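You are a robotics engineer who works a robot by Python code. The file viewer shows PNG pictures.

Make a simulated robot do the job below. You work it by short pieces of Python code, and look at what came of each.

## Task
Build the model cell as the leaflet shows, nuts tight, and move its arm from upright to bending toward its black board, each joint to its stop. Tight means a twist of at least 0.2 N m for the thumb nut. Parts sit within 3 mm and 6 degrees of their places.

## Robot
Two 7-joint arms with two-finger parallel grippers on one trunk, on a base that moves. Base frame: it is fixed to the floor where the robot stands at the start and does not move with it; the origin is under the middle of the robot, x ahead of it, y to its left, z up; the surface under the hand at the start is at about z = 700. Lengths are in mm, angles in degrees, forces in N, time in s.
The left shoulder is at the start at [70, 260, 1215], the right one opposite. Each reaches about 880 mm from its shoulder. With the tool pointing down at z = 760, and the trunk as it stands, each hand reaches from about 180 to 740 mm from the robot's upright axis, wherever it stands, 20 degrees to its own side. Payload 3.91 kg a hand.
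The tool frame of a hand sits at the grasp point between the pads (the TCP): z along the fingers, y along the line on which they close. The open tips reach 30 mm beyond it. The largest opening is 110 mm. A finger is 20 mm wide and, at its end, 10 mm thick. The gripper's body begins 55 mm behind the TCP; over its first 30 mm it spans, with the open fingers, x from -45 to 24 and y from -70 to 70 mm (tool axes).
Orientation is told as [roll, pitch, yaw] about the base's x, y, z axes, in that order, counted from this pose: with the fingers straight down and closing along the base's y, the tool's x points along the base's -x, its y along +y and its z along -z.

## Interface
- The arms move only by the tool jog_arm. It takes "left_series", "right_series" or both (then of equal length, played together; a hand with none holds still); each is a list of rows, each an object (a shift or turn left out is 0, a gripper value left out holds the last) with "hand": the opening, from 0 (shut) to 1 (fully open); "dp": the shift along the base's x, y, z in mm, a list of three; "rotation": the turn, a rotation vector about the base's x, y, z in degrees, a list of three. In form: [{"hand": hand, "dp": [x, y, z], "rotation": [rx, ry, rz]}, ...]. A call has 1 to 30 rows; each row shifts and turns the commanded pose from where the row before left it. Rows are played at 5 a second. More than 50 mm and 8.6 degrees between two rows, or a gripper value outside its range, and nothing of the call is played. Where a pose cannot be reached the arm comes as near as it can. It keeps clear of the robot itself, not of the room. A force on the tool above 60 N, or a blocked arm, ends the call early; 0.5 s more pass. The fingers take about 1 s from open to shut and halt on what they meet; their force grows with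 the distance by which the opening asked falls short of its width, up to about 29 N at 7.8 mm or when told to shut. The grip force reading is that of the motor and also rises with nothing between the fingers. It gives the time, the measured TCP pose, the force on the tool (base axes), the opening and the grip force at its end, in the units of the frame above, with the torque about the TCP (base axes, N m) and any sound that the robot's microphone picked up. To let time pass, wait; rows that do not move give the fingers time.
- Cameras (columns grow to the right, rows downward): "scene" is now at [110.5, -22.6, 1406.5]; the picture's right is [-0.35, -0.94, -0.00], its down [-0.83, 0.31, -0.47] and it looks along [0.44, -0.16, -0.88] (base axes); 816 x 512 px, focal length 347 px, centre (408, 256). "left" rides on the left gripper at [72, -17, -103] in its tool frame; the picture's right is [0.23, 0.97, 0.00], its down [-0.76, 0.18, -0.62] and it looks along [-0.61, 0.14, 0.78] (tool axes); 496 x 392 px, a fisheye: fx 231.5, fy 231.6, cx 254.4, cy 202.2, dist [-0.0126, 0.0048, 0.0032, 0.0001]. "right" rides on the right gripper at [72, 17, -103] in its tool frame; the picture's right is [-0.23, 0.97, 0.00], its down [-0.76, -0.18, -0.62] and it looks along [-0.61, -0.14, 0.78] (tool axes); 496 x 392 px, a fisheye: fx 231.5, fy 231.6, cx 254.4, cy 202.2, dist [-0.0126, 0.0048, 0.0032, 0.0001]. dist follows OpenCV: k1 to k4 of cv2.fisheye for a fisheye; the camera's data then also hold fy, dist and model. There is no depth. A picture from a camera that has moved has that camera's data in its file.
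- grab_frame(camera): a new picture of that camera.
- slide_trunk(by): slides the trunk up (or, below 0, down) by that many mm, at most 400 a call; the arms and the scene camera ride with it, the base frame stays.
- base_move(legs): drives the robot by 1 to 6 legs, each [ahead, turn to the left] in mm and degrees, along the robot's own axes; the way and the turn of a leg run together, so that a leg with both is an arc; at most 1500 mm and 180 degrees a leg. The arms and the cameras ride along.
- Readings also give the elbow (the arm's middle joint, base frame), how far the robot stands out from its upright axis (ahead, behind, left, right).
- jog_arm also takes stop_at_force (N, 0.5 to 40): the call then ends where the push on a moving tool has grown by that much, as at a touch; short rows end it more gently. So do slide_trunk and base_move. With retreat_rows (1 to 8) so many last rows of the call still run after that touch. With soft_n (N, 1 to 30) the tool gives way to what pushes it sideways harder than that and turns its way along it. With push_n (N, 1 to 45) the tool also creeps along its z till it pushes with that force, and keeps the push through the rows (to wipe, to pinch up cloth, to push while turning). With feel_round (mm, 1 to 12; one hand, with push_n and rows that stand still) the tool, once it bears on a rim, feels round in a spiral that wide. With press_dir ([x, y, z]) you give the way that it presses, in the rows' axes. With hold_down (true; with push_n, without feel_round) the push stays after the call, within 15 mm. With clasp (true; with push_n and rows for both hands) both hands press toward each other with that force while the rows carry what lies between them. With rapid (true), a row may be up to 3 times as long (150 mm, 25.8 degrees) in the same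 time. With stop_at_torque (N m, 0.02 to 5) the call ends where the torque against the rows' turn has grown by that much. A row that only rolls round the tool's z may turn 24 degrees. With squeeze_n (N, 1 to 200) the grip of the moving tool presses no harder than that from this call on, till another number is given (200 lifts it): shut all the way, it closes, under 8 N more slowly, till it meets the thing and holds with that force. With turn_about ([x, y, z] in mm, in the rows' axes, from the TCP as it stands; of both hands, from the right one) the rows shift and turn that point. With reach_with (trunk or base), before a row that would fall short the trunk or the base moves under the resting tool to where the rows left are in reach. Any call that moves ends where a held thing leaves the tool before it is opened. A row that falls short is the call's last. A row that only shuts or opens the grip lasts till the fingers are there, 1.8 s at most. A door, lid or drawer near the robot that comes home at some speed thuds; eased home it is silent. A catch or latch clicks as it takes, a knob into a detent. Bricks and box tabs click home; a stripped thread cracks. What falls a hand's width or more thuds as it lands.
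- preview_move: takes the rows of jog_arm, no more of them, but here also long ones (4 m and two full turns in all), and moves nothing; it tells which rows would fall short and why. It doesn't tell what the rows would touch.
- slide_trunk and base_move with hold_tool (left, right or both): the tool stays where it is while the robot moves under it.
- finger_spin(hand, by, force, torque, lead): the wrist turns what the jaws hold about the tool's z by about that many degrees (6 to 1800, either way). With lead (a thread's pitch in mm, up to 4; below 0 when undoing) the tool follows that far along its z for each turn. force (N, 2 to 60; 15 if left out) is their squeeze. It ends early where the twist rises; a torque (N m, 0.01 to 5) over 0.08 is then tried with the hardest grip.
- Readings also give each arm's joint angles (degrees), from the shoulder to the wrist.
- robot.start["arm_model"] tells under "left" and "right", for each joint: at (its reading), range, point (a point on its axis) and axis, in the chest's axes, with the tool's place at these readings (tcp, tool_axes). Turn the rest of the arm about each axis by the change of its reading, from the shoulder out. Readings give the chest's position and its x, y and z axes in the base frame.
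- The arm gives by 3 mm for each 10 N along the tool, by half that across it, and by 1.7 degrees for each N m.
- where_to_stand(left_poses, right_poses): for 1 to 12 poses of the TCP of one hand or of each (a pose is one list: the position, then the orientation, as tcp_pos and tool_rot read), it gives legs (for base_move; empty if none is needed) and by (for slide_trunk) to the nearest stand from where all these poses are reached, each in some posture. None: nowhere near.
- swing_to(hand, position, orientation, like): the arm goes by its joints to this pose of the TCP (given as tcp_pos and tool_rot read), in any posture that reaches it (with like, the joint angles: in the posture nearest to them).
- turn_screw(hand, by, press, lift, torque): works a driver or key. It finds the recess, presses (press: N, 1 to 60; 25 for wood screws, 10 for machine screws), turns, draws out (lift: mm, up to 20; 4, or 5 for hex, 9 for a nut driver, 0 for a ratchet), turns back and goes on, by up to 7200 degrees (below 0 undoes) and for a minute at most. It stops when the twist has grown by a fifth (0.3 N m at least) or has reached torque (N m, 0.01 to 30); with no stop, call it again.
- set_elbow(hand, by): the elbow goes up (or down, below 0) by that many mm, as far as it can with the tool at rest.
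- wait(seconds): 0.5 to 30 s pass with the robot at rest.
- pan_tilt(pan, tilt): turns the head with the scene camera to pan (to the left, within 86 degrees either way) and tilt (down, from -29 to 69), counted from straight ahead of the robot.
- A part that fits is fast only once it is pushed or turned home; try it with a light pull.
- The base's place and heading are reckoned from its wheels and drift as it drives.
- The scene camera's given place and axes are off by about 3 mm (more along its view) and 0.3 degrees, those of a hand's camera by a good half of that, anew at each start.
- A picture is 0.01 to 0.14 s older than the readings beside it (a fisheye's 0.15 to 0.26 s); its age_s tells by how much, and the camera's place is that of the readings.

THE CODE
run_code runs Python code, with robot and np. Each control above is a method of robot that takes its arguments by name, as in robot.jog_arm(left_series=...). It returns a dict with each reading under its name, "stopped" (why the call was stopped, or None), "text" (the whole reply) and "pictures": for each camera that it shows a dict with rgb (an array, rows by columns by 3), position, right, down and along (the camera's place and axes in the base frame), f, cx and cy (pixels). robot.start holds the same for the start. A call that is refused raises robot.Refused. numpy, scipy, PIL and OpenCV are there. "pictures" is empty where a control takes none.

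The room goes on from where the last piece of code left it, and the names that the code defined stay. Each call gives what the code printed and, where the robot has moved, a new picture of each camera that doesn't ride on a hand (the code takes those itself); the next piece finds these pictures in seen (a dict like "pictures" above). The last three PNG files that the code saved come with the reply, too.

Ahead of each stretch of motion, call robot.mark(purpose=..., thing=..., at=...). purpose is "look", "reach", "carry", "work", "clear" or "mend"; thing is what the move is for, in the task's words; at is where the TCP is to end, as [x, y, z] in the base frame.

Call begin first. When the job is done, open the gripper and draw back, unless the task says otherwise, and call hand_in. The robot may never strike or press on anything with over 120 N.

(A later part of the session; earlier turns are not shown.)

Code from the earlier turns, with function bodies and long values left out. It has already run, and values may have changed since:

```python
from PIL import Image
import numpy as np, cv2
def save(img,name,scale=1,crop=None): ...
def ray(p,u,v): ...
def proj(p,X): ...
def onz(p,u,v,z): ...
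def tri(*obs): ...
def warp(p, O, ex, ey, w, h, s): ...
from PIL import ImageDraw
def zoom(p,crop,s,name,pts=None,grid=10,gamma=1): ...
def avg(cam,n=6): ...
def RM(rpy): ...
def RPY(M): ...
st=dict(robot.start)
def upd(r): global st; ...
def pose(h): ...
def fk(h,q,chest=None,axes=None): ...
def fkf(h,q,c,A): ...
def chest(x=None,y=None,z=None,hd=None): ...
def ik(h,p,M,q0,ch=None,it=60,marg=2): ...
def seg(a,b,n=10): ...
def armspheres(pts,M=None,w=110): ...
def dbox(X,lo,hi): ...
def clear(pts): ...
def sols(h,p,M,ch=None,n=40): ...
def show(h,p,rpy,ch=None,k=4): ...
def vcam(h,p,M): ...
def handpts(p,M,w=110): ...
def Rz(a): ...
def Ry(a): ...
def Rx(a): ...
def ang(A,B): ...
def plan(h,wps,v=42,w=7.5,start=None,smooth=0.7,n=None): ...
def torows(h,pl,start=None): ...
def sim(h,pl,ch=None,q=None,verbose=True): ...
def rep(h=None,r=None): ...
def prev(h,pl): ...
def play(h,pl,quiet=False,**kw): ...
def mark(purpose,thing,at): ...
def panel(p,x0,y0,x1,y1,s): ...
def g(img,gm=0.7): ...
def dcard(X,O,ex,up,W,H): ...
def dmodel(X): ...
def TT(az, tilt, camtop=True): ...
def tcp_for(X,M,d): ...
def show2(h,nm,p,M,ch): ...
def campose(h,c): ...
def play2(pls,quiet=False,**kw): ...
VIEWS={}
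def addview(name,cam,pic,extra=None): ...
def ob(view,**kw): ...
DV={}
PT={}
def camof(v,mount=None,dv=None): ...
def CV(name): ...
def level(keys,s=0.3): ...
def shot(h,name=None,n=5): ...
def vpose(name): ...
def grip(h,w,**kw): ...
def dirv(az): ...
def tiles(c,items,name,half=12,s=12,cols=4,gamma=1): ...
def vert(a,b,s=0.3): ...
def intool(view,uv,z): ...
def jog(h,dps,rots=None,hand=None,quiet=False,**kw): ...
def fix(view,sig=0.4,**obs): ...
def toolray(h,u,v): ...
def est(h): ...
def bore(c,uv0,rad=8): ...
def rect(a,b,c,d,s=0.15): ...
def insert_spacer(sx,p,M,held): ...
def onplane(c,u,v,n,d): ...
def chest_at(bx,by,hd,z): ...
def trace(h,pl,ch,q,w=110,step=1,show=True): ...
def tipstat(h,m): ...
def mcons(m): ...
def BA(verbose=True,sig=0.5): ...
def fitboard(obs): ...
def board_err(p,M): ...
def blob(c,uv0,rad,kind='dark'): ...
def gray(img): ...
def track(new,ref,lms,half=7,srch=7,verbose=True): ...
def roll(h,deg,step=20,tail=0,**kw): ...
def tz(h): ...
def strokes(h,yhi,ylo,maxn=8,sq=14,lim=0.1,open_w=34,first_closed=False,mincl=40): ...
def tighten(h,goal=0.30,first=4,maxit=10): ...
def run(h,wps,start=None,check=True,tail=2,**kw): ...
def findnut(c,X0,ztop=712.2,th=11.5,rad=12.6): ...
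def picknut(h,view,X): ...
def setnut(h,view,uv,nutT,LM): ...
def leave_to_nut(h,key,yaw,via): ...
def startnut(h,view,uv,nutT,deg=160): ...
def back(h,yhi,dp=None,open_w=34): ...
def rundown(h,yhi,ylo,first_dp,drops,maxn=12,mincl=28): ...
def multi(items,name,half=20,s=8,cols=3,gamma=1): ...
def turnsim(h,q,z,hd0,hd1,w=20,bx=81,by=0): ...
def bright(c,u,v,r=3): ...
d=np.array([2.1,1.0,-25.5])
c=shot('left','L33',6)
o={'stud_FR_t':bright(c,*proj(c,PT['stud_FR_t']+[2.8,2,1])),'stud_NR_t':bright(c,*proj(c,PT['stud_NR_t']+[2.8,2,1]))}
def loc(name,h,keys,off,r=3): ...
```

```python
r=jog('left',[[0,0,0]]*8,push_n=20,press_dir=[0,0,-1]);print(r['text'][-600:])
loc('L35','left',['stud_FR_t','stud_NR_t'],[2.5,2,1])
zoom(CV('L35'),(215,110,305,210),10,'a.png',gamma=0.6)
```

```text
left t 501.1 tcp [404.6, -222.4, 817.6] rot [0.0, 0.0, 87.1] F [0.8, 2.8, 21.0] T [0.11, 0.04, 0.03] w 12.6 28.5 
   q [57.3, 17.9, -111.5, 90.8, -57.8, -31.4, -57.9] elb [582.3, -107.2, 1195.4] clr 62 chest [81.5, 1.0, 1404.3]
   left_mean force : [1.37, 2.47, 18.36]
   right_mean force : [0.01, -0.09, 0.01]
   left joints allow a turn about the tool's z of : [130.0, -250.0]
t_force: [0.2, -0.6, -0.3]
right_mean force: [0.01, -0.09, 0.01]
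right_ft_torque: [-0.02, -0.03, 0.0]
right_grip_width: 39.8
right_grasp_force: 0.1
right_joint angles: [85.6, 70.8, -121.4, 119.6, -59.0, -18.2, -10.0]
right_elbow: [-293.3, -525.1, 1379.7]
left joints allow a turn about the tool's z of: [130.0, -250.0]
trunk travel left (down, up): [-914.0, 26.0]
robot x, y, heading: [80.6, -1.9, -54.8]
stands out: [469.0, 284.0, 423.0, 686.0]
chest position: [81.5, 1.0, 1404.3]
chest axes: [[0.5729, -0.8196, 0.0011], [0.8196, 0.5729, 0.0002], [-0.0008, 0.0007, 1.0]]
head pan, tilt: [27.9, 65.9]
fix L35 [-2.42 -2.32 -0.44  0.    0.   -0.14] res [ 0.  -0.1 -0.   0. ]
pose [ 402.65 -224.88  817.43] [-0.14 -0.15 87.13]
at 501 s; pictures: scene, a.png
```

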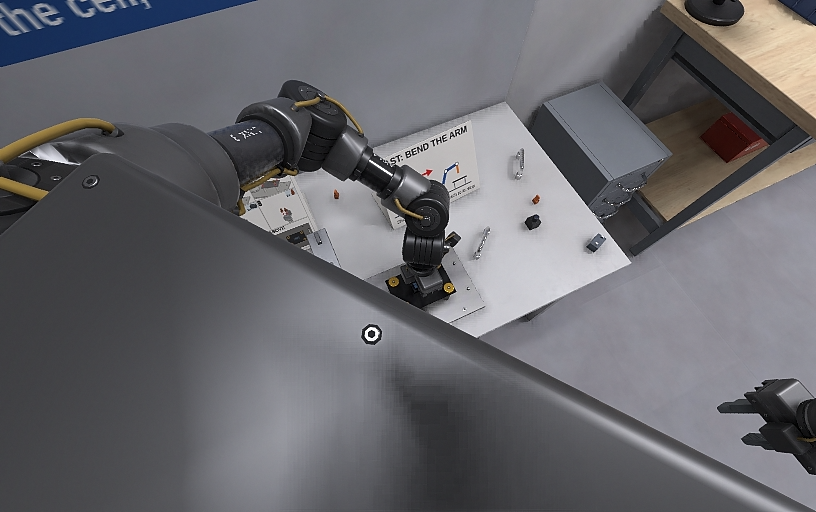

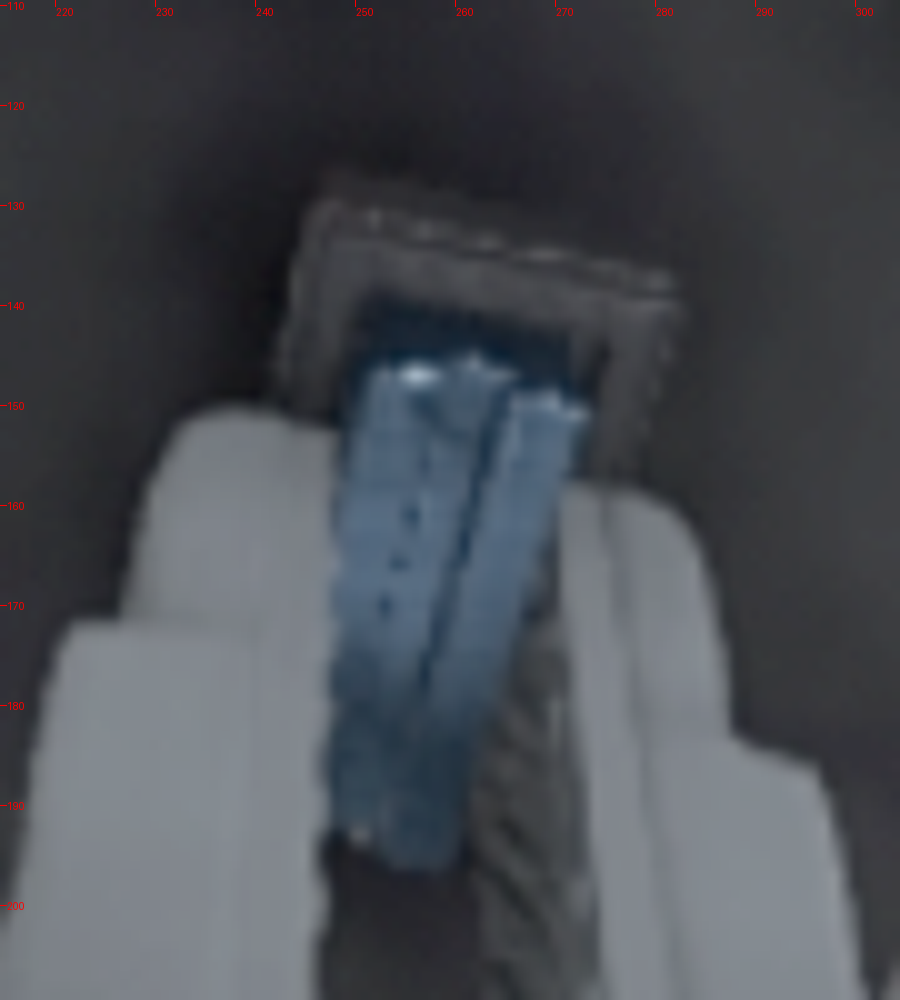

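```python
r=upd(robot.wait(seconds=0.5));print(st['left_mean force'],st['left_tcp_pos'])
def pulltest(h,dirn=(0,0,1),step=0.6,maxn=14,lim=2.5):
    dirn=np.array(dirn,float);log=[]
    for i in range(maxn):
        r=jog(h,[dirn*step,[0,0,0],[0,0,0]],quiet=True);F=np.array(st[h+'_mean force'])
        log.append((round((i+1)*step,1),F.round(1).tolist(),st[h+'_tcp_pos']))
        if F@dirn<-lim:break
    for l in log:print(l)
```

```text
[1.58, 3.23, 20.53] [404.6, -222.4, 817.6]
at 502 s; pictures: scene
```

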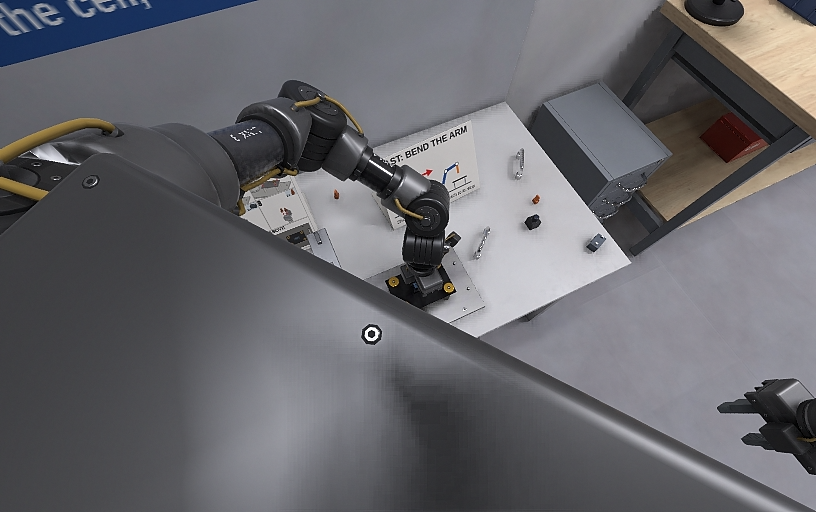

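```python
r=jog('left',[[0,0,3],[0,0,2.5],[0,0,0],[0,0,0],[0,0,0]],quiet=True);print(st['left_mean force'],st['left_tcp_pos'])
pulltest('left',step=0.8,maxn=3,lim=2)
loc('L36','left',['stud_FR_t','stud_NR_t'],[2.5,2,1])
zoom(CV('L36'),(215,110,305,210),10,'a.png',gamma=0.6)
```

```text
[0.31, 0.36, 3.86] [404.6, -222.4, 817.6]
(0.8, [0.6, 0.5, 2.7], [404.6, -222.4, 817.6])
(1.6, [-0.1, 0.0, 0.6], [404.6, -222.4, 817.6])
(2.4, [0.6, -0.3, -0.7], [404.2, -223.0, 819.0])
fix L36 [-2.5  -2.05 -0.53  0.    0.   -0.1 ] res [ 0. -0. -0.  0.]
pose [ 402.53 -225.05  818.38] [-0.07 -0.03 87.1 ]
at 505 s; pictures: scene, a.png
```

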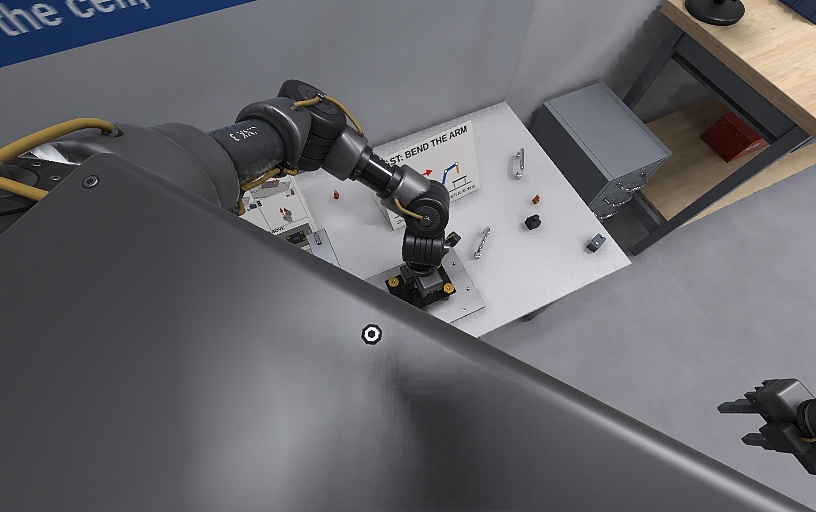

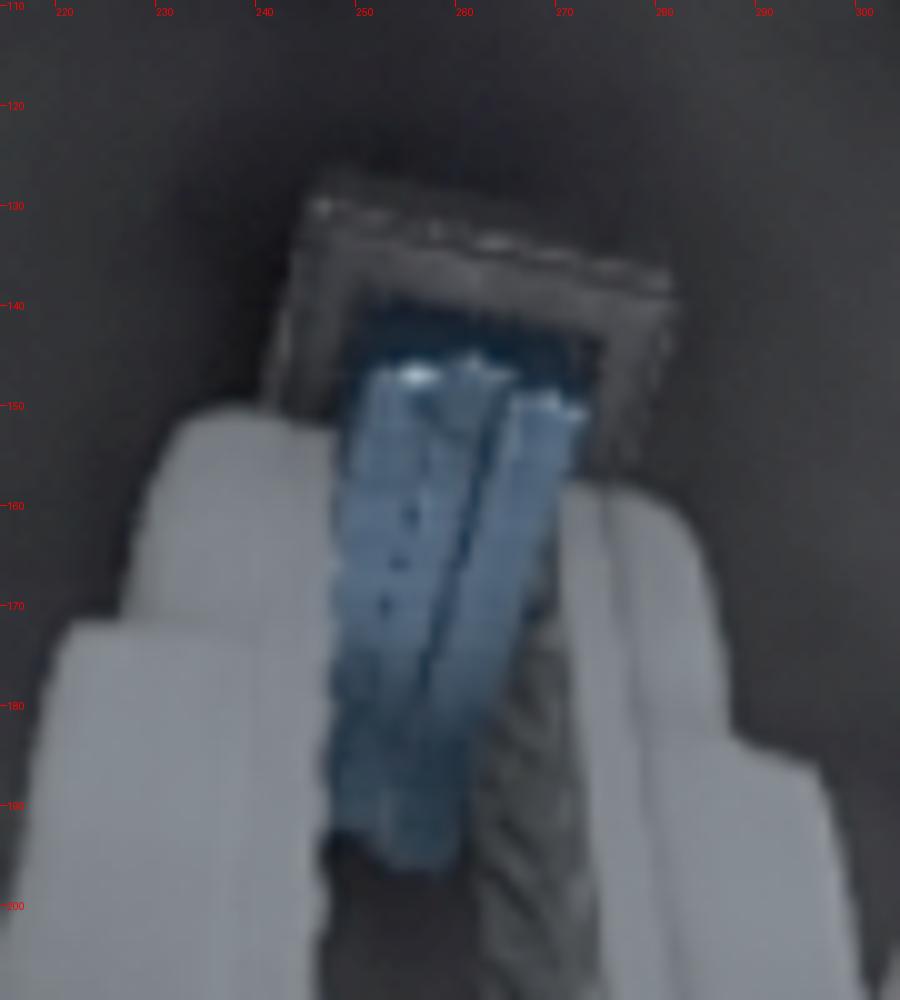

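```python
r=jog('left',[[-0.2,0,4],[-0.1,0,2],[0,0,0],[0,0,-3.5],[0,0,-2],[0,0,0]],rots=[[0,0,-.4],[0,0,0],[0,0,0],[0,0,0],[0,0,0],[0,0,0]],quiet=True);print(st['left_force'],st['left_tcp_pos'])
r=jog('left',[[0,0,0]]*10,push_n=35,press_dir=[0,0,-1]);print([l for l in r['text'].split('\n') if 'ound' in l or 'lick' in l])
loc('L37','left',['stud_FR_t','stud_NR_t'],[2.5,2,1])
zoom(CV('L37'),(215,110,305,210),10,'a.png',gamma=0.6)
```

```text
[0.4, -0.7, 0.4] [404.2, -222.7, 819.0]
left t 508.3 tcp [404.8, -222.7, 817.8] rot [-0.1, 0.0, 86.8] F [2.7, 6.5, 34.0] T [0.2, 0.05, 0.07] w 12.6 29.0 
   q [57.2, 17.8, -111.4, 90.5, -57.8, -31.2, -58.6] elb [579.7, -107.6, 1195.6] clr 62 chest [80.3, 1.1, 1404.2]
   left_mean force : [2.16, 4.31, 29.07]
   right_mean force : [-0.02, -0.22, 0.02]
   left joints allow a turn about the tool's z of : [130.0, -260.0]
[]
fix L37 [-2.69 -2.02 -0.7   0.    0.   -0.07] res [ 0. -0. -0.  0.]
pose [ 402.42 -224.79  817.4 ] [-0.14 -0.03 86.8 ]
at 508 s; pictures: scene, a.png
```

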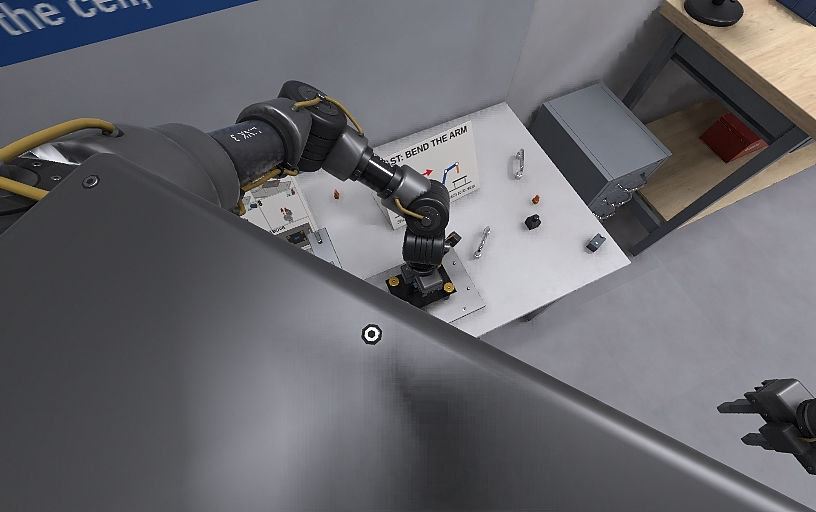

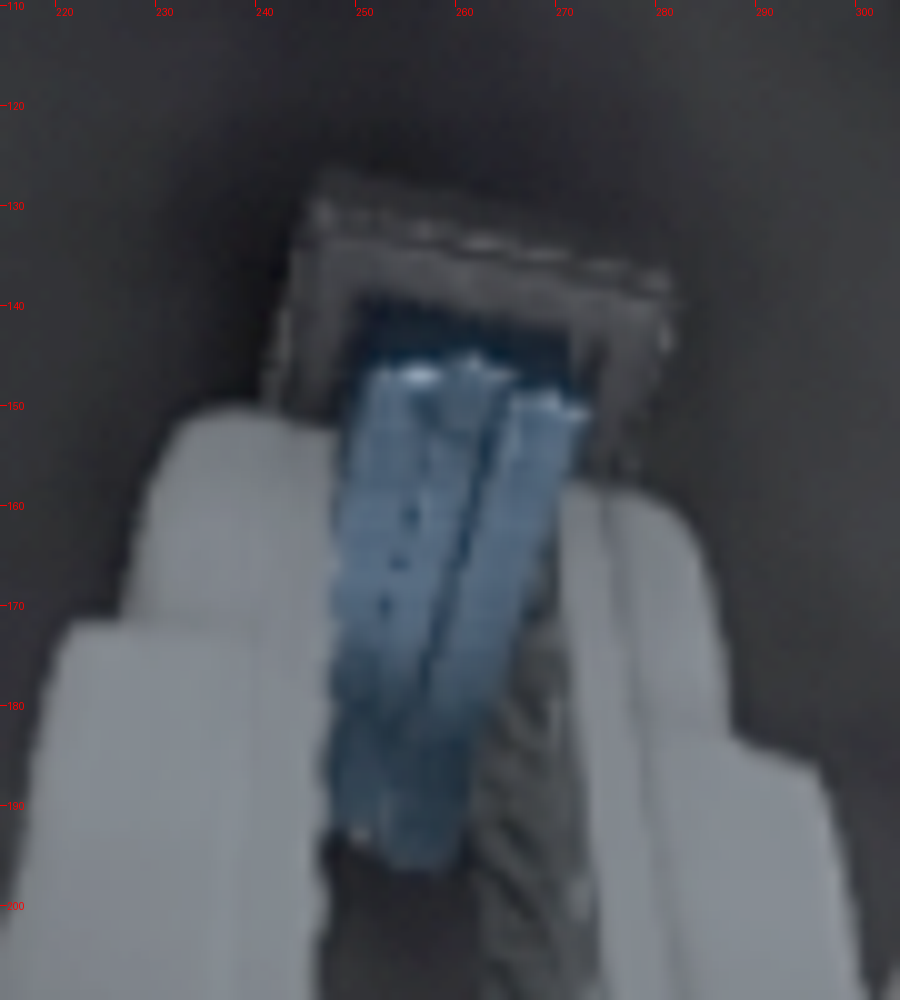

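```python
r=jog('left',[[0,0,6],[0,0,5.3],[0,0,0],[0,0,0],[0,0,0]],quiet=True);print(st['left_mean force'],st['left_tcp_pos'])
pulltest('left',step=1.0,maxn=2,lim=2)
loc('L38','left',['stud_FR_t','stud_NR_t'],[2.5,2,1])
```

```text
[-0.02, 0.34, 2.22] [404.8, -222.7, 817.9]
(1.0, [-0.3, 0.3, -0.2], [404.8, -222.8, 817.9])
(2.0, [-0.2, -0.3, -0.1], [404.8, -223.9, 818.8])
fix L38 [-2.47 -1.53 -0.77  0.    0.   -0.15] res [ 0.1 -0.1 -0.1  0. ]
pose [ 402.58 -225.27  818.73] [-0.05 -0.1  86.55]
at 511 s; pictures: scene
```

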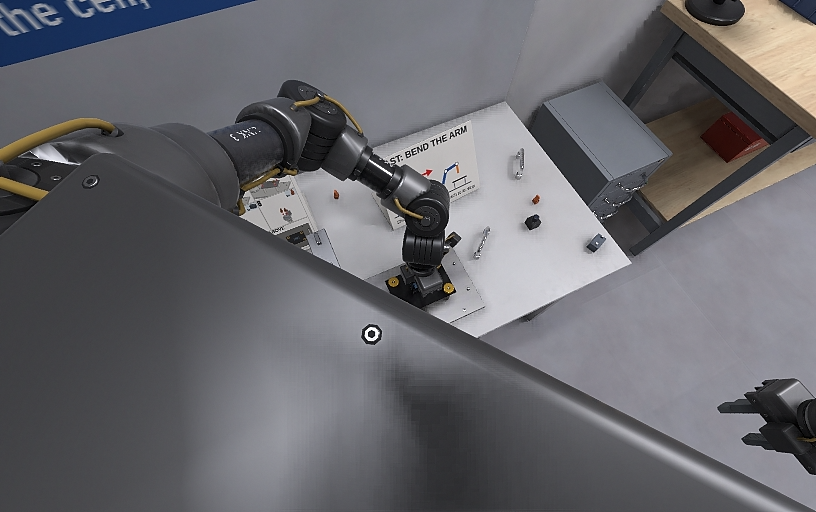

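```python
r=jog('left',[[-0.2,0.1,-2.0],[0,0,0],[0,0,0]],quiet=True);print(st['left_mean force'])
c1=shot('left','L39',6)
mark('clear','chip',[404,-224,870])
r=jog('left',[[0,0,0],[0,0,0.5],[0,0,0],[0,0,0]],hand=[24,30,30,30])
c2=shot('left','L40',6)
a=zoom(c1,(225,115,295,205),9,None,gamma=0.6);b=zoom(c2,(225,115,295,205),9,None,gamma=0.6)
Image.fromarray(np.hstack([np.array(a),np.array(b)])).save('a.png')
```

```text
[-0.21, 0.41, 0.29]
left t 512.9 tcp [405.1, -222.9, 817.5] rot [0.0, 0.0, 86.7] F [-0.2, -0.2, -0.7] T [-0.01, 0.02, -0.01] w 29.8 0.0 
   q [57.2, 17.8, -111.3, 90.9, -58.0, -31.5, -58.2] elb [582.2, -108.3, 1195.0] clr 63 chest [81.6, -0.9, 1404.4]
   left_mean force : [0.09, -0.14, -0.13]
   right_mean force : [-0.01, -0.26, -0.18]
   left joints allow a turn about the tool's z of : [130.0, -250.0]
at 513 s; pictures: scene, a.png
```

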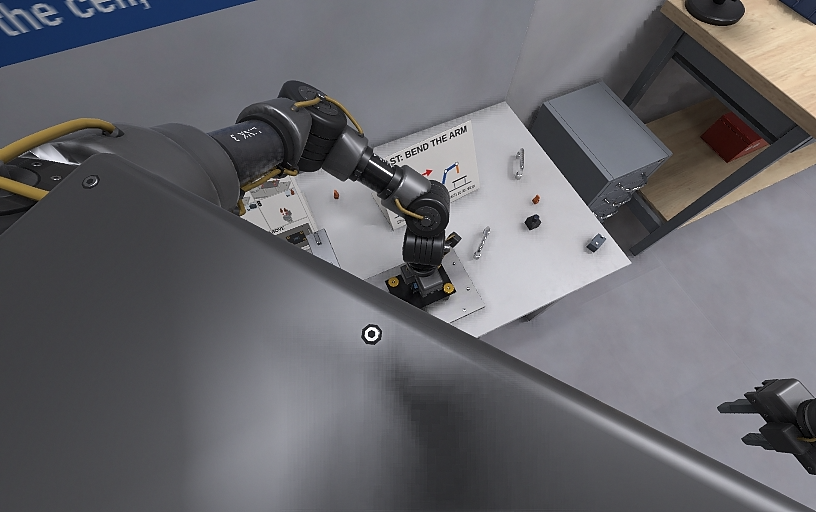

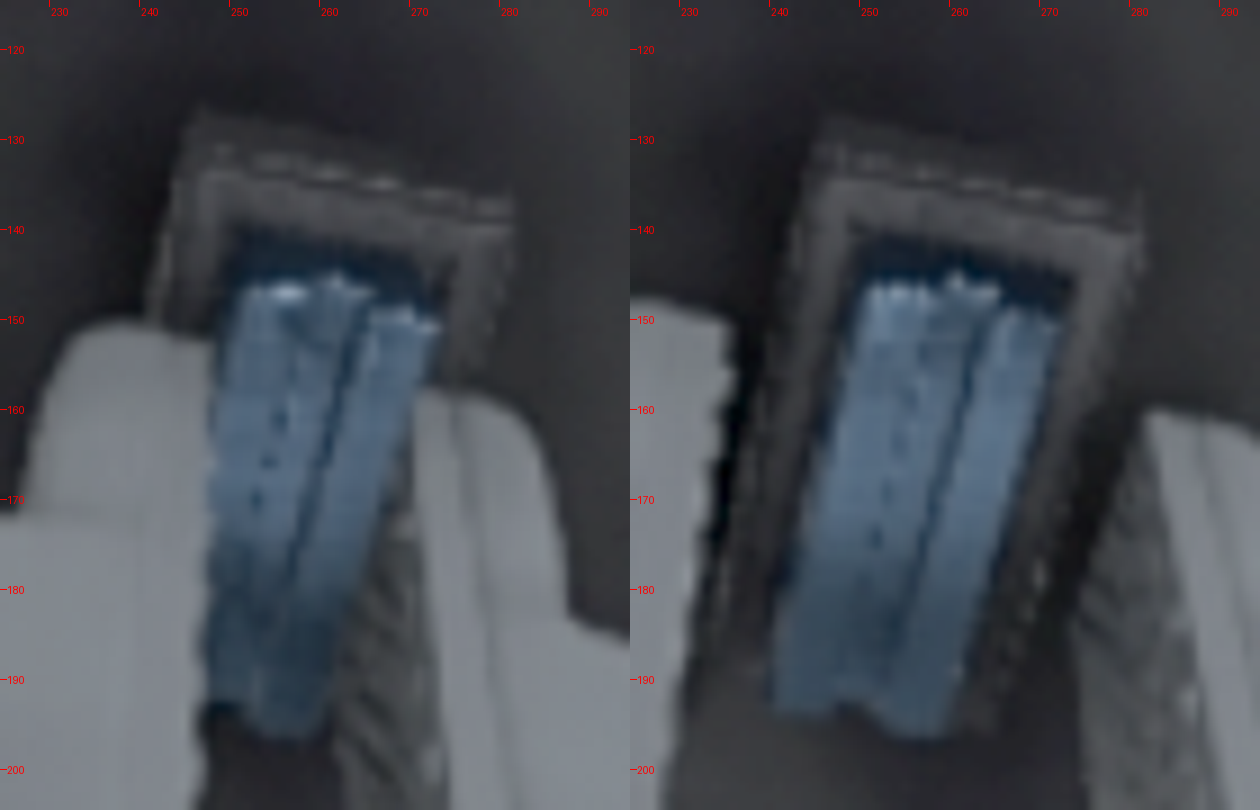

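```python
def shift(a,b,u,v,hw,hh,s=4,sr=3):
    ga,gb=gray(a['rgb']),gray(b['rgb'])
    def patch(g,W,H):
        dx,dy=np.meshgrid(np.arange(-W*8,W*8+1)/8,np.arange(-H*8,H*8+1)/8)
        return cv2.remap(g,(u+dx).astype(np.float32),(v+dy).astype(np.float32),cv2.INTER_CUBIC)
    m=cv2.matchTemplate(patch(gb,hw+sr,hh+sr),patch(ga,hw,hh),cv2.TM_CCOEFF_NORMED);_,mx,_,l=cv2.minMaxLoc(m)
    return (np.array(l)/8-sr).round(2),round(mx,2)
L35,L37,L39,L40=[CV(k) for k in('L35','L37','L39','L40')]
for a,b,n in ((L39,L40,'39-40'),(L37,L39,'37-39'),(L37,L40,'37-40')):
    print(n,'chip near',shift(a,b,261,149,9,4),'chip far',shift(a,b,254,193,4,4),'socket',shift(a,b,263,134,15,5),'nutFR',shift(a,b,*proj(L37,PT['stud_FR_t']),10,10),'nutNR',shift(a,b,*proj(L37,PT['stud_NR_t']),10,10))
for k in ('L39','L40'):
    c=CV(k);o={kk:tuple(bright(c,*proj(c,PT[kk]+np.array([2.5,2,1])),3)) for kk in ['stud_FR_t','stud_NR_t']};VIEWS[k]['sig']=[4,4,2,.15,.15,.4];print(fix(k,**o)[0])
```

```text
39-40 chip near (array([-0.88,  0.25]), 0.75) chip far (array([0.12, 0.38]), 0.8) socket (array([2.  , 1.12]), 0.93) nutFR (array([-0.38,  0.88]), 0.96) nutNR (array([-0.38,  0.75]), 0.97)
37-39 chip near (array([0., 0.]), 0.99) chip far (array([ 0.  , -0.75]), 0.81) socket (array([-1.62,  0.  ]), 0.96) nutFR (array([-0.38,  0.38]), 0.95) nutNR (array([-0.25,  0.12]), 0.97)
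37-40 chip near (array([-0.75,  0.25]), 0.74) chip far (array([1.62, 0.25]), 0.74) socket (array([0.12, 1.12]), 0.93) nutFR (array([-0.75,  1.25]), 0.93) nutNR (array([-0.75,  1.  ]), 0.97)
fix L39 [-2.71 -2.02 -0.4   0.    0.   -0.16] res [ 0.  -0.1 -0.   0.1]
[ 402.69 -225.22  817.78]
fix L40 [-2.55 -1.89 -0.73  0.    0.   -0.23] res [ 0.1 -0.1 -0.1  0.1]
[ 402.34 -225.75  817.07]
at 513 s; pictures: none, as the robot has not moved
```

```python
s=avg('scene',6);addview('S40','scene',s)
X=np.array([462,-440,725.])
for v in VIEWS:
    c=CV(v);u=proj(c,X);H,W=c['rgb'].shape[:2];d=X-c['position']
    if 15<u[0]<W-15 and 15<u[1]<H-15 and d@c['along']>0 and (np.linalg.norm(d)<420 or v[0]=='S'):
        print(v,u.round(),np.linalg.norm(d).round(),c['position'].round(),v in DV)
multi([(v,X) for v in ['R30','R1','R23','R25','R26s','S40']],'a.png',half=54,s=4)
```

```text
S [522. 214.] 871.0 [ 114.  -23. 1406.] True
R1 [ 99. 206.] 358.0 [ 434. -698.  972.] True
R2 [ 58. 236.] 308.0 [ 451. -702.  887.] True
R3 [ 58. 236.] 308.0 [ 451. -702.  886.] True
R4 [433. 231.] 365.0 [ 444. -186.  987.] True
R5 [436. 247.] 368.0 [ 461. -172.  977.] True
R6 [438. 248.] 365.0 [ 462. -172.  972.] False
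S6 [522. 214.] 872.0 [ 114.  -23. 1407.] False
R9 [362. 226.] 297.0 [ 445. -298.  986.] True
R12 [414. 205.] 297.0 [ 355. -329.  979.] True
R17 [ 18. 138.] 360.0 [ 226. -201.  855.] True
S17 [526. 262.] 928.0 [ 195.  -23. 1510.] False
R18 [ 17. 144.] 357.0 [ 227. -200.  846.] True
S18 [526. 262.] 928.0 [ 195.  -23. 1509.] False
R19 [ 17. 153.] 353.0 [ 226. -200.  834.] False
R20 [ 21. 199.] 340.0 [ 225. -200.  772.] False
S20 [483. 250.] 968.0 [ 170.  -69. 1570.] False
L24 [196. 255.] 322.0 [ 296. -241.  916.] True
S25 [483. 250.] 970.0 [ 169.  -69. 1572.] False
L27 [100. 187.] 290.0 [ 291. -302.  914.] False
R21 [447. 252.] 393.0 [ 716. -180.  876.] False
R21g [460. 273.] 378.0 [ 715. -181.  834.] False
R22 [478.  96.] 331.0 [ 495. -180.  927.] True
R22a [479. 110.] 331.0 [ 512. -179.  923.] True
R23 [ 41. 153.] 341.0 [ 364. -177.  920.] True
R24 [ 39. 156.] 338.0 [ 368. -175.  913.] False
R25 [185. 240.] 238.0 [ 616. -541.  876.] False
R25g [174. 273.] 213.0 [ 614. -542.  834.] False
R26 [407.  70.] 248.0 [ 488. -298.  927.] True
R26s [101. 144.] 256.0 [ 362. -299.  914.] False
R28s [ 17. 116.] 341.0 [ 305. -203.  912.] True
R30 [220.  94.] 277.0 [ 469. -505.  994.] False
S40 [478. 240.] 987.0 [ 166.  -70. 1591.] False
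at 513 s; pictures: a.png
```

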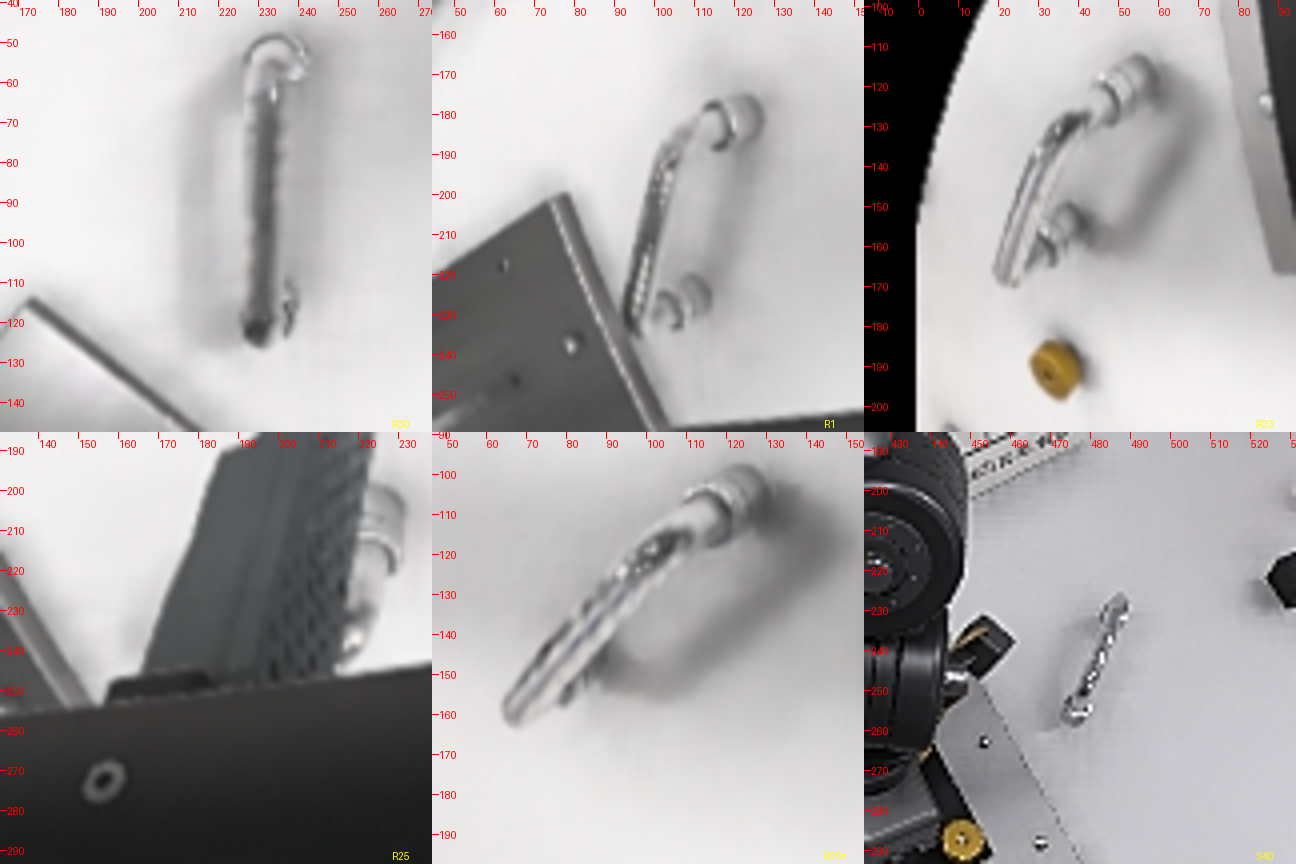

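```python
print(onz(CV('R1'),121.5,180,700),onz(CV('R1'),108.5,225,700),onz(CV('R23'),54,117.5,700),onz(CV('R23'),37,154,700),onz(CV('R26s'),123.5,105,700))
print(tri((CV('R1'),121.5,180),(CV('R23'),37,154)),tri((CV('R1'),108.5,225),(CV('R23'),54,117.5)))
multi([(v,X) for v in ['R2','R4','R9','R12','R22','R26']],'a.png',half=54,s=4)
```

```text
[ 480.94 -481.64  700.  ] [ 430.82 -417.35  700.  ] [ 425.54 -422.15  700.  ] [ 475.98 -485.56  700.  ] [ 427.35 -422.3   700.  ]
(array([ 478.02, -483.92,  701.64]), [1.79, 1.76]) (array([ 427.98, -420.07,  701.89]), [1.83, 2.23])
at 513 s; pictures: a.png
```

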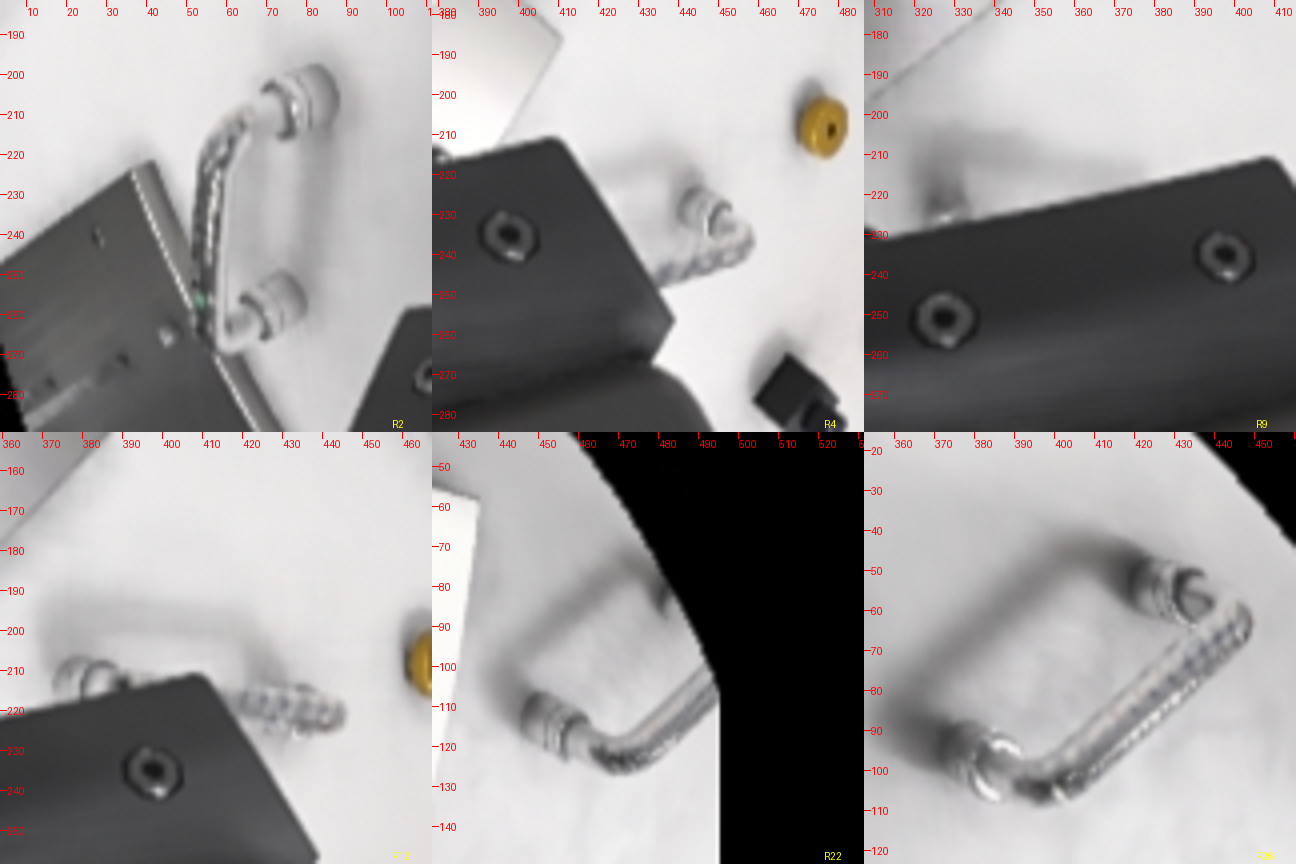

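```python
def circ(C,r,n=24): a=np.linspace(0,2*np.pi,n+1);return np.array(C,float)+r*np.stack([np.cos(a),np.sin(a),0*a],1)
def hmodel(C,az,H=42,fr=8,fh=16,R=12,M=None):
    u=dirv(az);u=np.array([u[0],u[1],0.]);C=np.array(C,float);ez=np.array([0,0,1.]);L=[]
    for s_ in(-1,1):
        L+=[circ(C+s_*40*u,fr),circ(C+s_*40*u+ez*fh,fr)]
    a=np.linspace(0,np.pi/2,6)
    path=[C-40*u+ez*fh]+[C-(40-R+R*np.cos(t))*u+ez*(H-R+R*np.sin(t)) for t in a]+[C+(40-R+R*np.cos(t))*u+ez*(H-R+R*np.sin(t)) for t in a[::-1]]+[C+40*u+ez*fh]
    return L+[np.array(path)]
def over(items,lines,name,half=50,s=6,cols=2,gamma=1.0,col=(255,0,0)):
    W=2*half*s;rows=int(np.ceil(len(items)/cols));out=Image.new('RGB',(W*cols,W*rows))
    for i,(v,X) in enumerate(items):
        c=CV(v) if isinstance(v,str) else v;u=proj(c,np.array(X,float)) if len(X)==3 else X
        u=np.round(u).astype(int);x0,y0=u[0]-half,u[1]-half
        im=zoom(c,(x0,y0,x0+2*half,y0+2*half),s,None,gamma=gamma);d=ImageDraw.Draw(im)
        for L in lines:
            uv=(proj(c,np.array(L,float))-[x0-.5,y0-.5])*s;d.line([tuple(q) for q in uv],fill=col,width=1)
        if isinstance(v,str):d.text((W-40,W-14),v,fill=(255,255,0))
        out.paste(im,((i%cols)*W,(i//cols)*W))
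    out.save(name)
X=np.array([453,-452,722.])
over([(v,X) for v in ['R2','R26','R23','R26s','R30','R1']],hmodel([453,-452,700],-52,H=45),'a.png',half=48,s=5,cols=3)
```

```text
at 513 s; pictures: a.png
```

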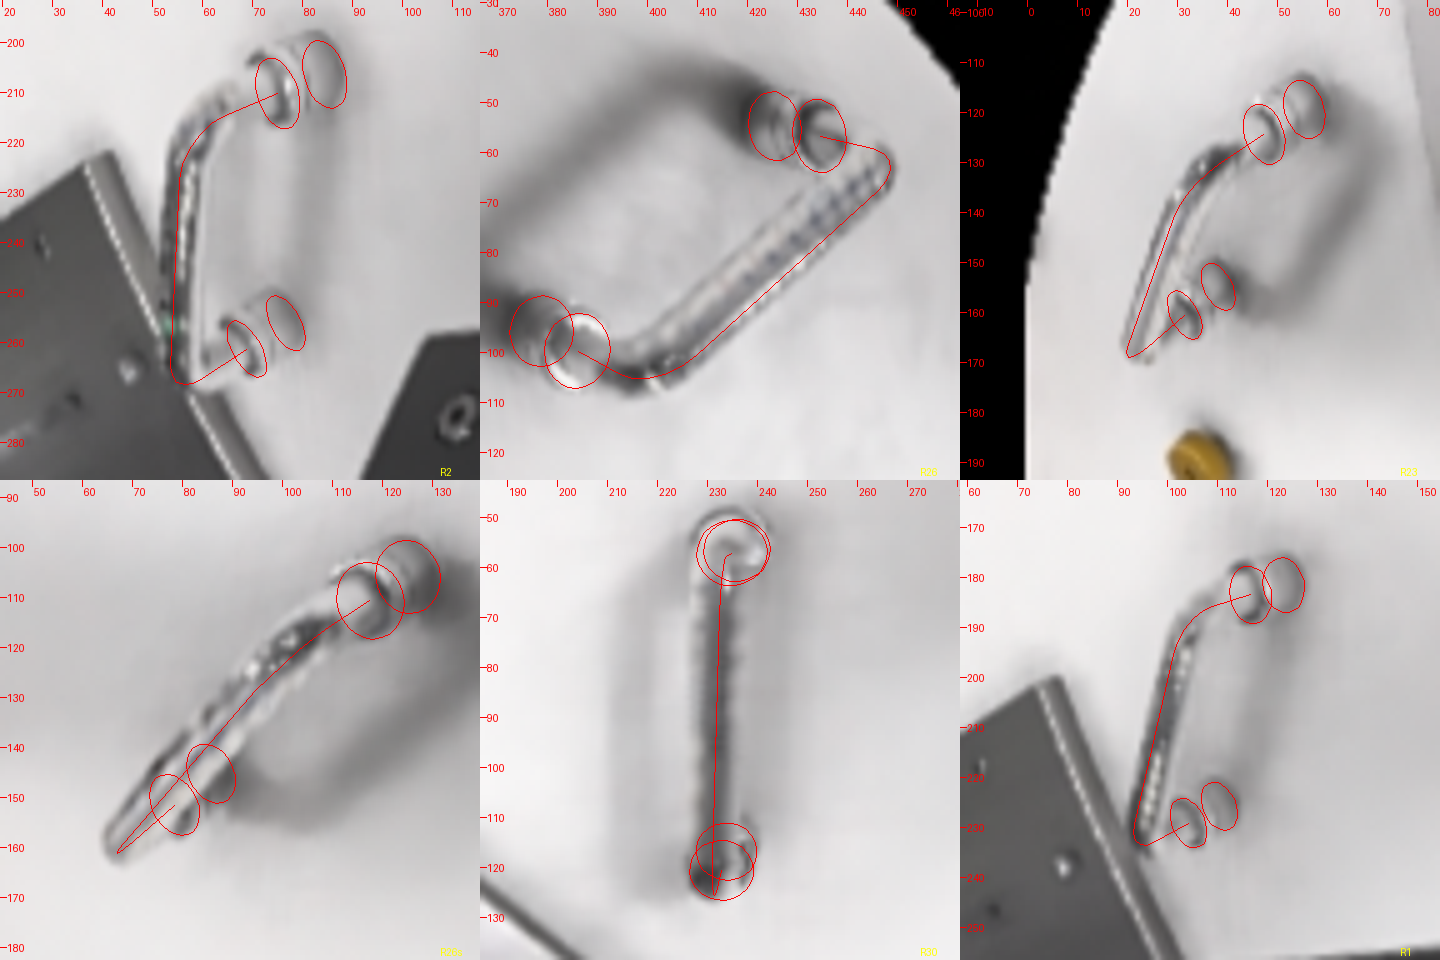

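```python
def Mh(az,lean): # tool x along az, body leaning to the left of az by lean
    return Rz(az)@Rx(-lean)@RM([0,0,180])
M1=Mh(-52,10);print(M1.round(2),RPY(M1))
bar=np.array([453,-452,743.])
q0=np.array(st['left_joint angles']);s0=est('left')
for ztr in (1403,1350,1320):
  for lean in (0,10):
    M1=Mh(-52,lean);pg=tcp_for(bar,M1,16)
    pl=plan('left',[([405,-223,850],None,40),([425,-330,860],RM([0,0,105]),40),(tcp_for(bar,M1,60),M1,40),(pg,M1,40)],start=s0)
    o=trace('left',pl,chest_at(81.6,-1,-55,ztr),q0,40,show=False)
    print(ztr,lean,'clr',round(min(x[3] for x in o)),round(min(x[4] for x in o)),'err',round(max(x[2] for x in o),1),o[-1][1].round(),o[-1][5].round())
```

```text
[[ 0.62 -0.78 -0.14]
 [-0.79 -0.61 -0.11]
 [ 0.    0.17 -0.98]] [ 10.  -0. 128.]
1403 0 clr 70 101 err 46.3 [  59.  -15. -145.   22.  -37.   24.  -20.] [ 375. -208. 1172.]
1403 10 clr 70 101 err 28.2 [  58.  -11. -145.   23.  -26.   27.  -19.] [ 397. -198. 1166.]
1350 0 clr 68 101 err 18.1 [  59.  -19. -145.   11.  -45.   31.  -28.] [ 417. -233. 1170.]
1350 10 clr 68 101 err 0.1 [  59.  -15. -137.   13.  -39.   30.  -32.] [ 411. -219. 1144.]
1320 0 clr 68 101 err 0.1 [  63.  -19. -145.   17.  -47.   30.  -26.] [ 395. -237. 1139.]
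1320 10 clr 64 101 err 0.0 [  62.   -8. -104.   23.  -55.    5.  -54.] [ 453. -220. 1138.]
at 513 s; pictures: none, as the robot has not moved
```

```python
def Mh(az,lean,pitch=0): # tool x along az, body leaning to the left of az by lean, and back by pitch
    return Rz(az)@Rx(-lean)@Ry(-pitch)@RM([0,0,180])
barL=np.array([414.85,42.65,711.3+43])
for ztr in (1403,):
  for lean,pitch in ((10,15),(12,20),(15,25),(20,20),(10,30)):
    M1=Mh(-52,lean,pitch);pg=tcp_for(bar,M1,16)
    pl=plan('left',[([405,-223,850],None,40),([425,-330,860],RM([0,0,105]),40),(tcp_for(bar,M1,60),M1,40),(pg,M1,40)],start=s0)
    o=trace('left',pl,chest_at(81.6,-1,-55,ztr),q0,40,show=False)
    print(ztr,lean,pitch,'clr',round(min(x[3] for x in o)),round(min(x[4] for x in o)),'err',round(max(x[2] for x in o),1),o[-1][1].round(),o[-1][5].round())
    # back
    Mb=Mh(-58,lean,pitch)
    pl=plan('left',[(pg+[0,0,90],None,10),([560,-250,890],Mb,10),([615,-135,895],Mb,10)],start=(pg,M1,10))
    o=trace('left',pl,chest_at(81.6,-1,-55,ztr),o[-1][1],10,show=False)
    print('     back clr',round(min(x[3] for x in o)),round(min(x[4] for x in o)),'err',round(max(x[2] for x in o),1),o[-1][1].round(),o[-1][5].round())
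    t=turnsim('left',o[-1][1],ztr,-55,0,10);print('     turn',round(min(x[1] for x in t)),round(min(x[2] for x in t)),t[-1][3].round())
    M2=Mh(-3.1,lean,pitch);pp=tcp_for(barL,M2,16)
    pl=plan('left',[(pp+[0,40,70],M2,10),(pp+[0,0,30],M2,10),(pp,M2,10)],start=(t[-1][3],Rz(55)@Mb,10))
    o=trace('left',pl,chest_at(81.6,-1,0,ztr),o[-1][1],10,show=False)
    print('     place clr',round(min(x[3] for x in o)),round(min(x[4] for x in o)),'err',round(max(x[2] for x in o),1),o[-1][1].round(),o[-1][5].round())
```

```text
1403 10 15 clr 69 101 err 0.0 [  50.   -7. -103.   21.  -33.   -8.  -58.] [ 432. -185. 1161.]
     back clr 64 68 err 0.0 [  56.   61. -101.  106.  -33.  -25.  -62.] [ 692.  132. 1281.]
     turn 75 67 [497. 360. 895.]
     place clr 53 15 err 0.0 [  41.   16. -108.   89.  -28.  -52.  -46.] [ 389.  334. 1116.]
1403 12 20 clr 51 101 err 0.1 [  50.   -1. -103.   35.  -26.  -16.  -56.] [ 467. -162. 1153.]
     back clr 55 62 err 0.0 [  55.   63. -105.  107.  -22.  -26.  -66.] [ 691.  146. 1283.]
     turn 71 63 [497. 360. 895.]
     place clr 60 18 err 0.0 [  39.   18. -111.   91.  -13.  -55.  -56.] [ 375.  347. 1109.]
1403 15 25 clr 32 101 err 0.0 [  48.    3. -104.   42.  -18.  -21.  -56.] [ 484. -143. 1144.]
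     back clr 35 58 err 0.1 [  54.   64. -108.  108.  -11.  -25.  -71.] [ 689.  159. 1283.]
     turn 70 61 [497. 360. 895.]
     place clr 69 24 err 0.0 [  34.   20. -112.   91.    6.  -55.  -71.] [ 349.  361. 1095.]
1403 20 20 clr 31 101 err 0.0 [  48.    3. -100.   38.  -21.  -11.  -58.] [ 486. -142. 1144.]
     back clr 34 71 err 0.0 [  51.   65. -101.  104.  -19.  -16.  -69.] [ 687.  163. 1281.]
     turn 92 71 [497. 360. 895.]
     place clr 75 31 err 0.0 [  34.   23. -106.   91.   -3.  -47.  -68.] [ 345.  378. 1099.]
1403 10 30 clr 36 101 err 0.0 [  48.    1. -108.   43.  -16.  -29.  -54.] [ 474. -148. 1143.]
     back clr 24 47 err 0.0 [  58.   63. -118.  110.    0.  -34.  -75.] [ 691.  147. 1284.]
     turn 48 49 [497. 360. 895.]
     place clr 65 20 err 0.0 [  34.   17. -116.   90.   18.  -62.  -80.] [ 345.  343. 1087.]
at 513 s; pictures: none, as the robot has not moved
```

```python
M1=Mh(-52,12,17);drift=np.array([2.5,2,0.6])
mark('reach','handle',tcp_for(bar,M1,16)+drift)
r=run('left',[([405,-223,850],None,34,25),([420,-320,862],Mh(-72,6,8),36),(tcp_for(bar+drift,M1,85),M1,36),(tcp_for(bar+drift,M1,58),M1,36,20)],v=38)
c=shot('left','L41',6)
over([('L41',bar+drift)],hmodel(np.array([453,-452,700])+drift,-52,H=43),'a.png',half=90,s=6,cols=1)
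save(c['rgb'],'b.png',2)
```

```text
sim 11 rows; arm clr 61 hand clr 99 err 0.0 [ 53.   7. -99.  53. -34. -23. -51.] [ 520. -147. 1174.]
left t 515.6 tcp [453.2, -428.9, 798.2] rot [12.5, 16.6, 131.5] F [-0.1, 0.6, -0.5] T [-0.02, 0.01, 0.01] w 36.1 0.1 
   q [53.0, 7.1, -98.4, 52.9, -34.4, -23.6, -51.8] elb [520.0, -146.8, 1175.6] clr 59 chest [81.7, -0.9, 1404.4]
   left_mean force : [0.22, 0.04, -0.43]
   right_mean force : [-0.41, -0.19, 0.27]
   left joints allow a turn about the tool's z of : [160.0, -220.0]
at 516 s; pictures: scene, a.png, b.png
```

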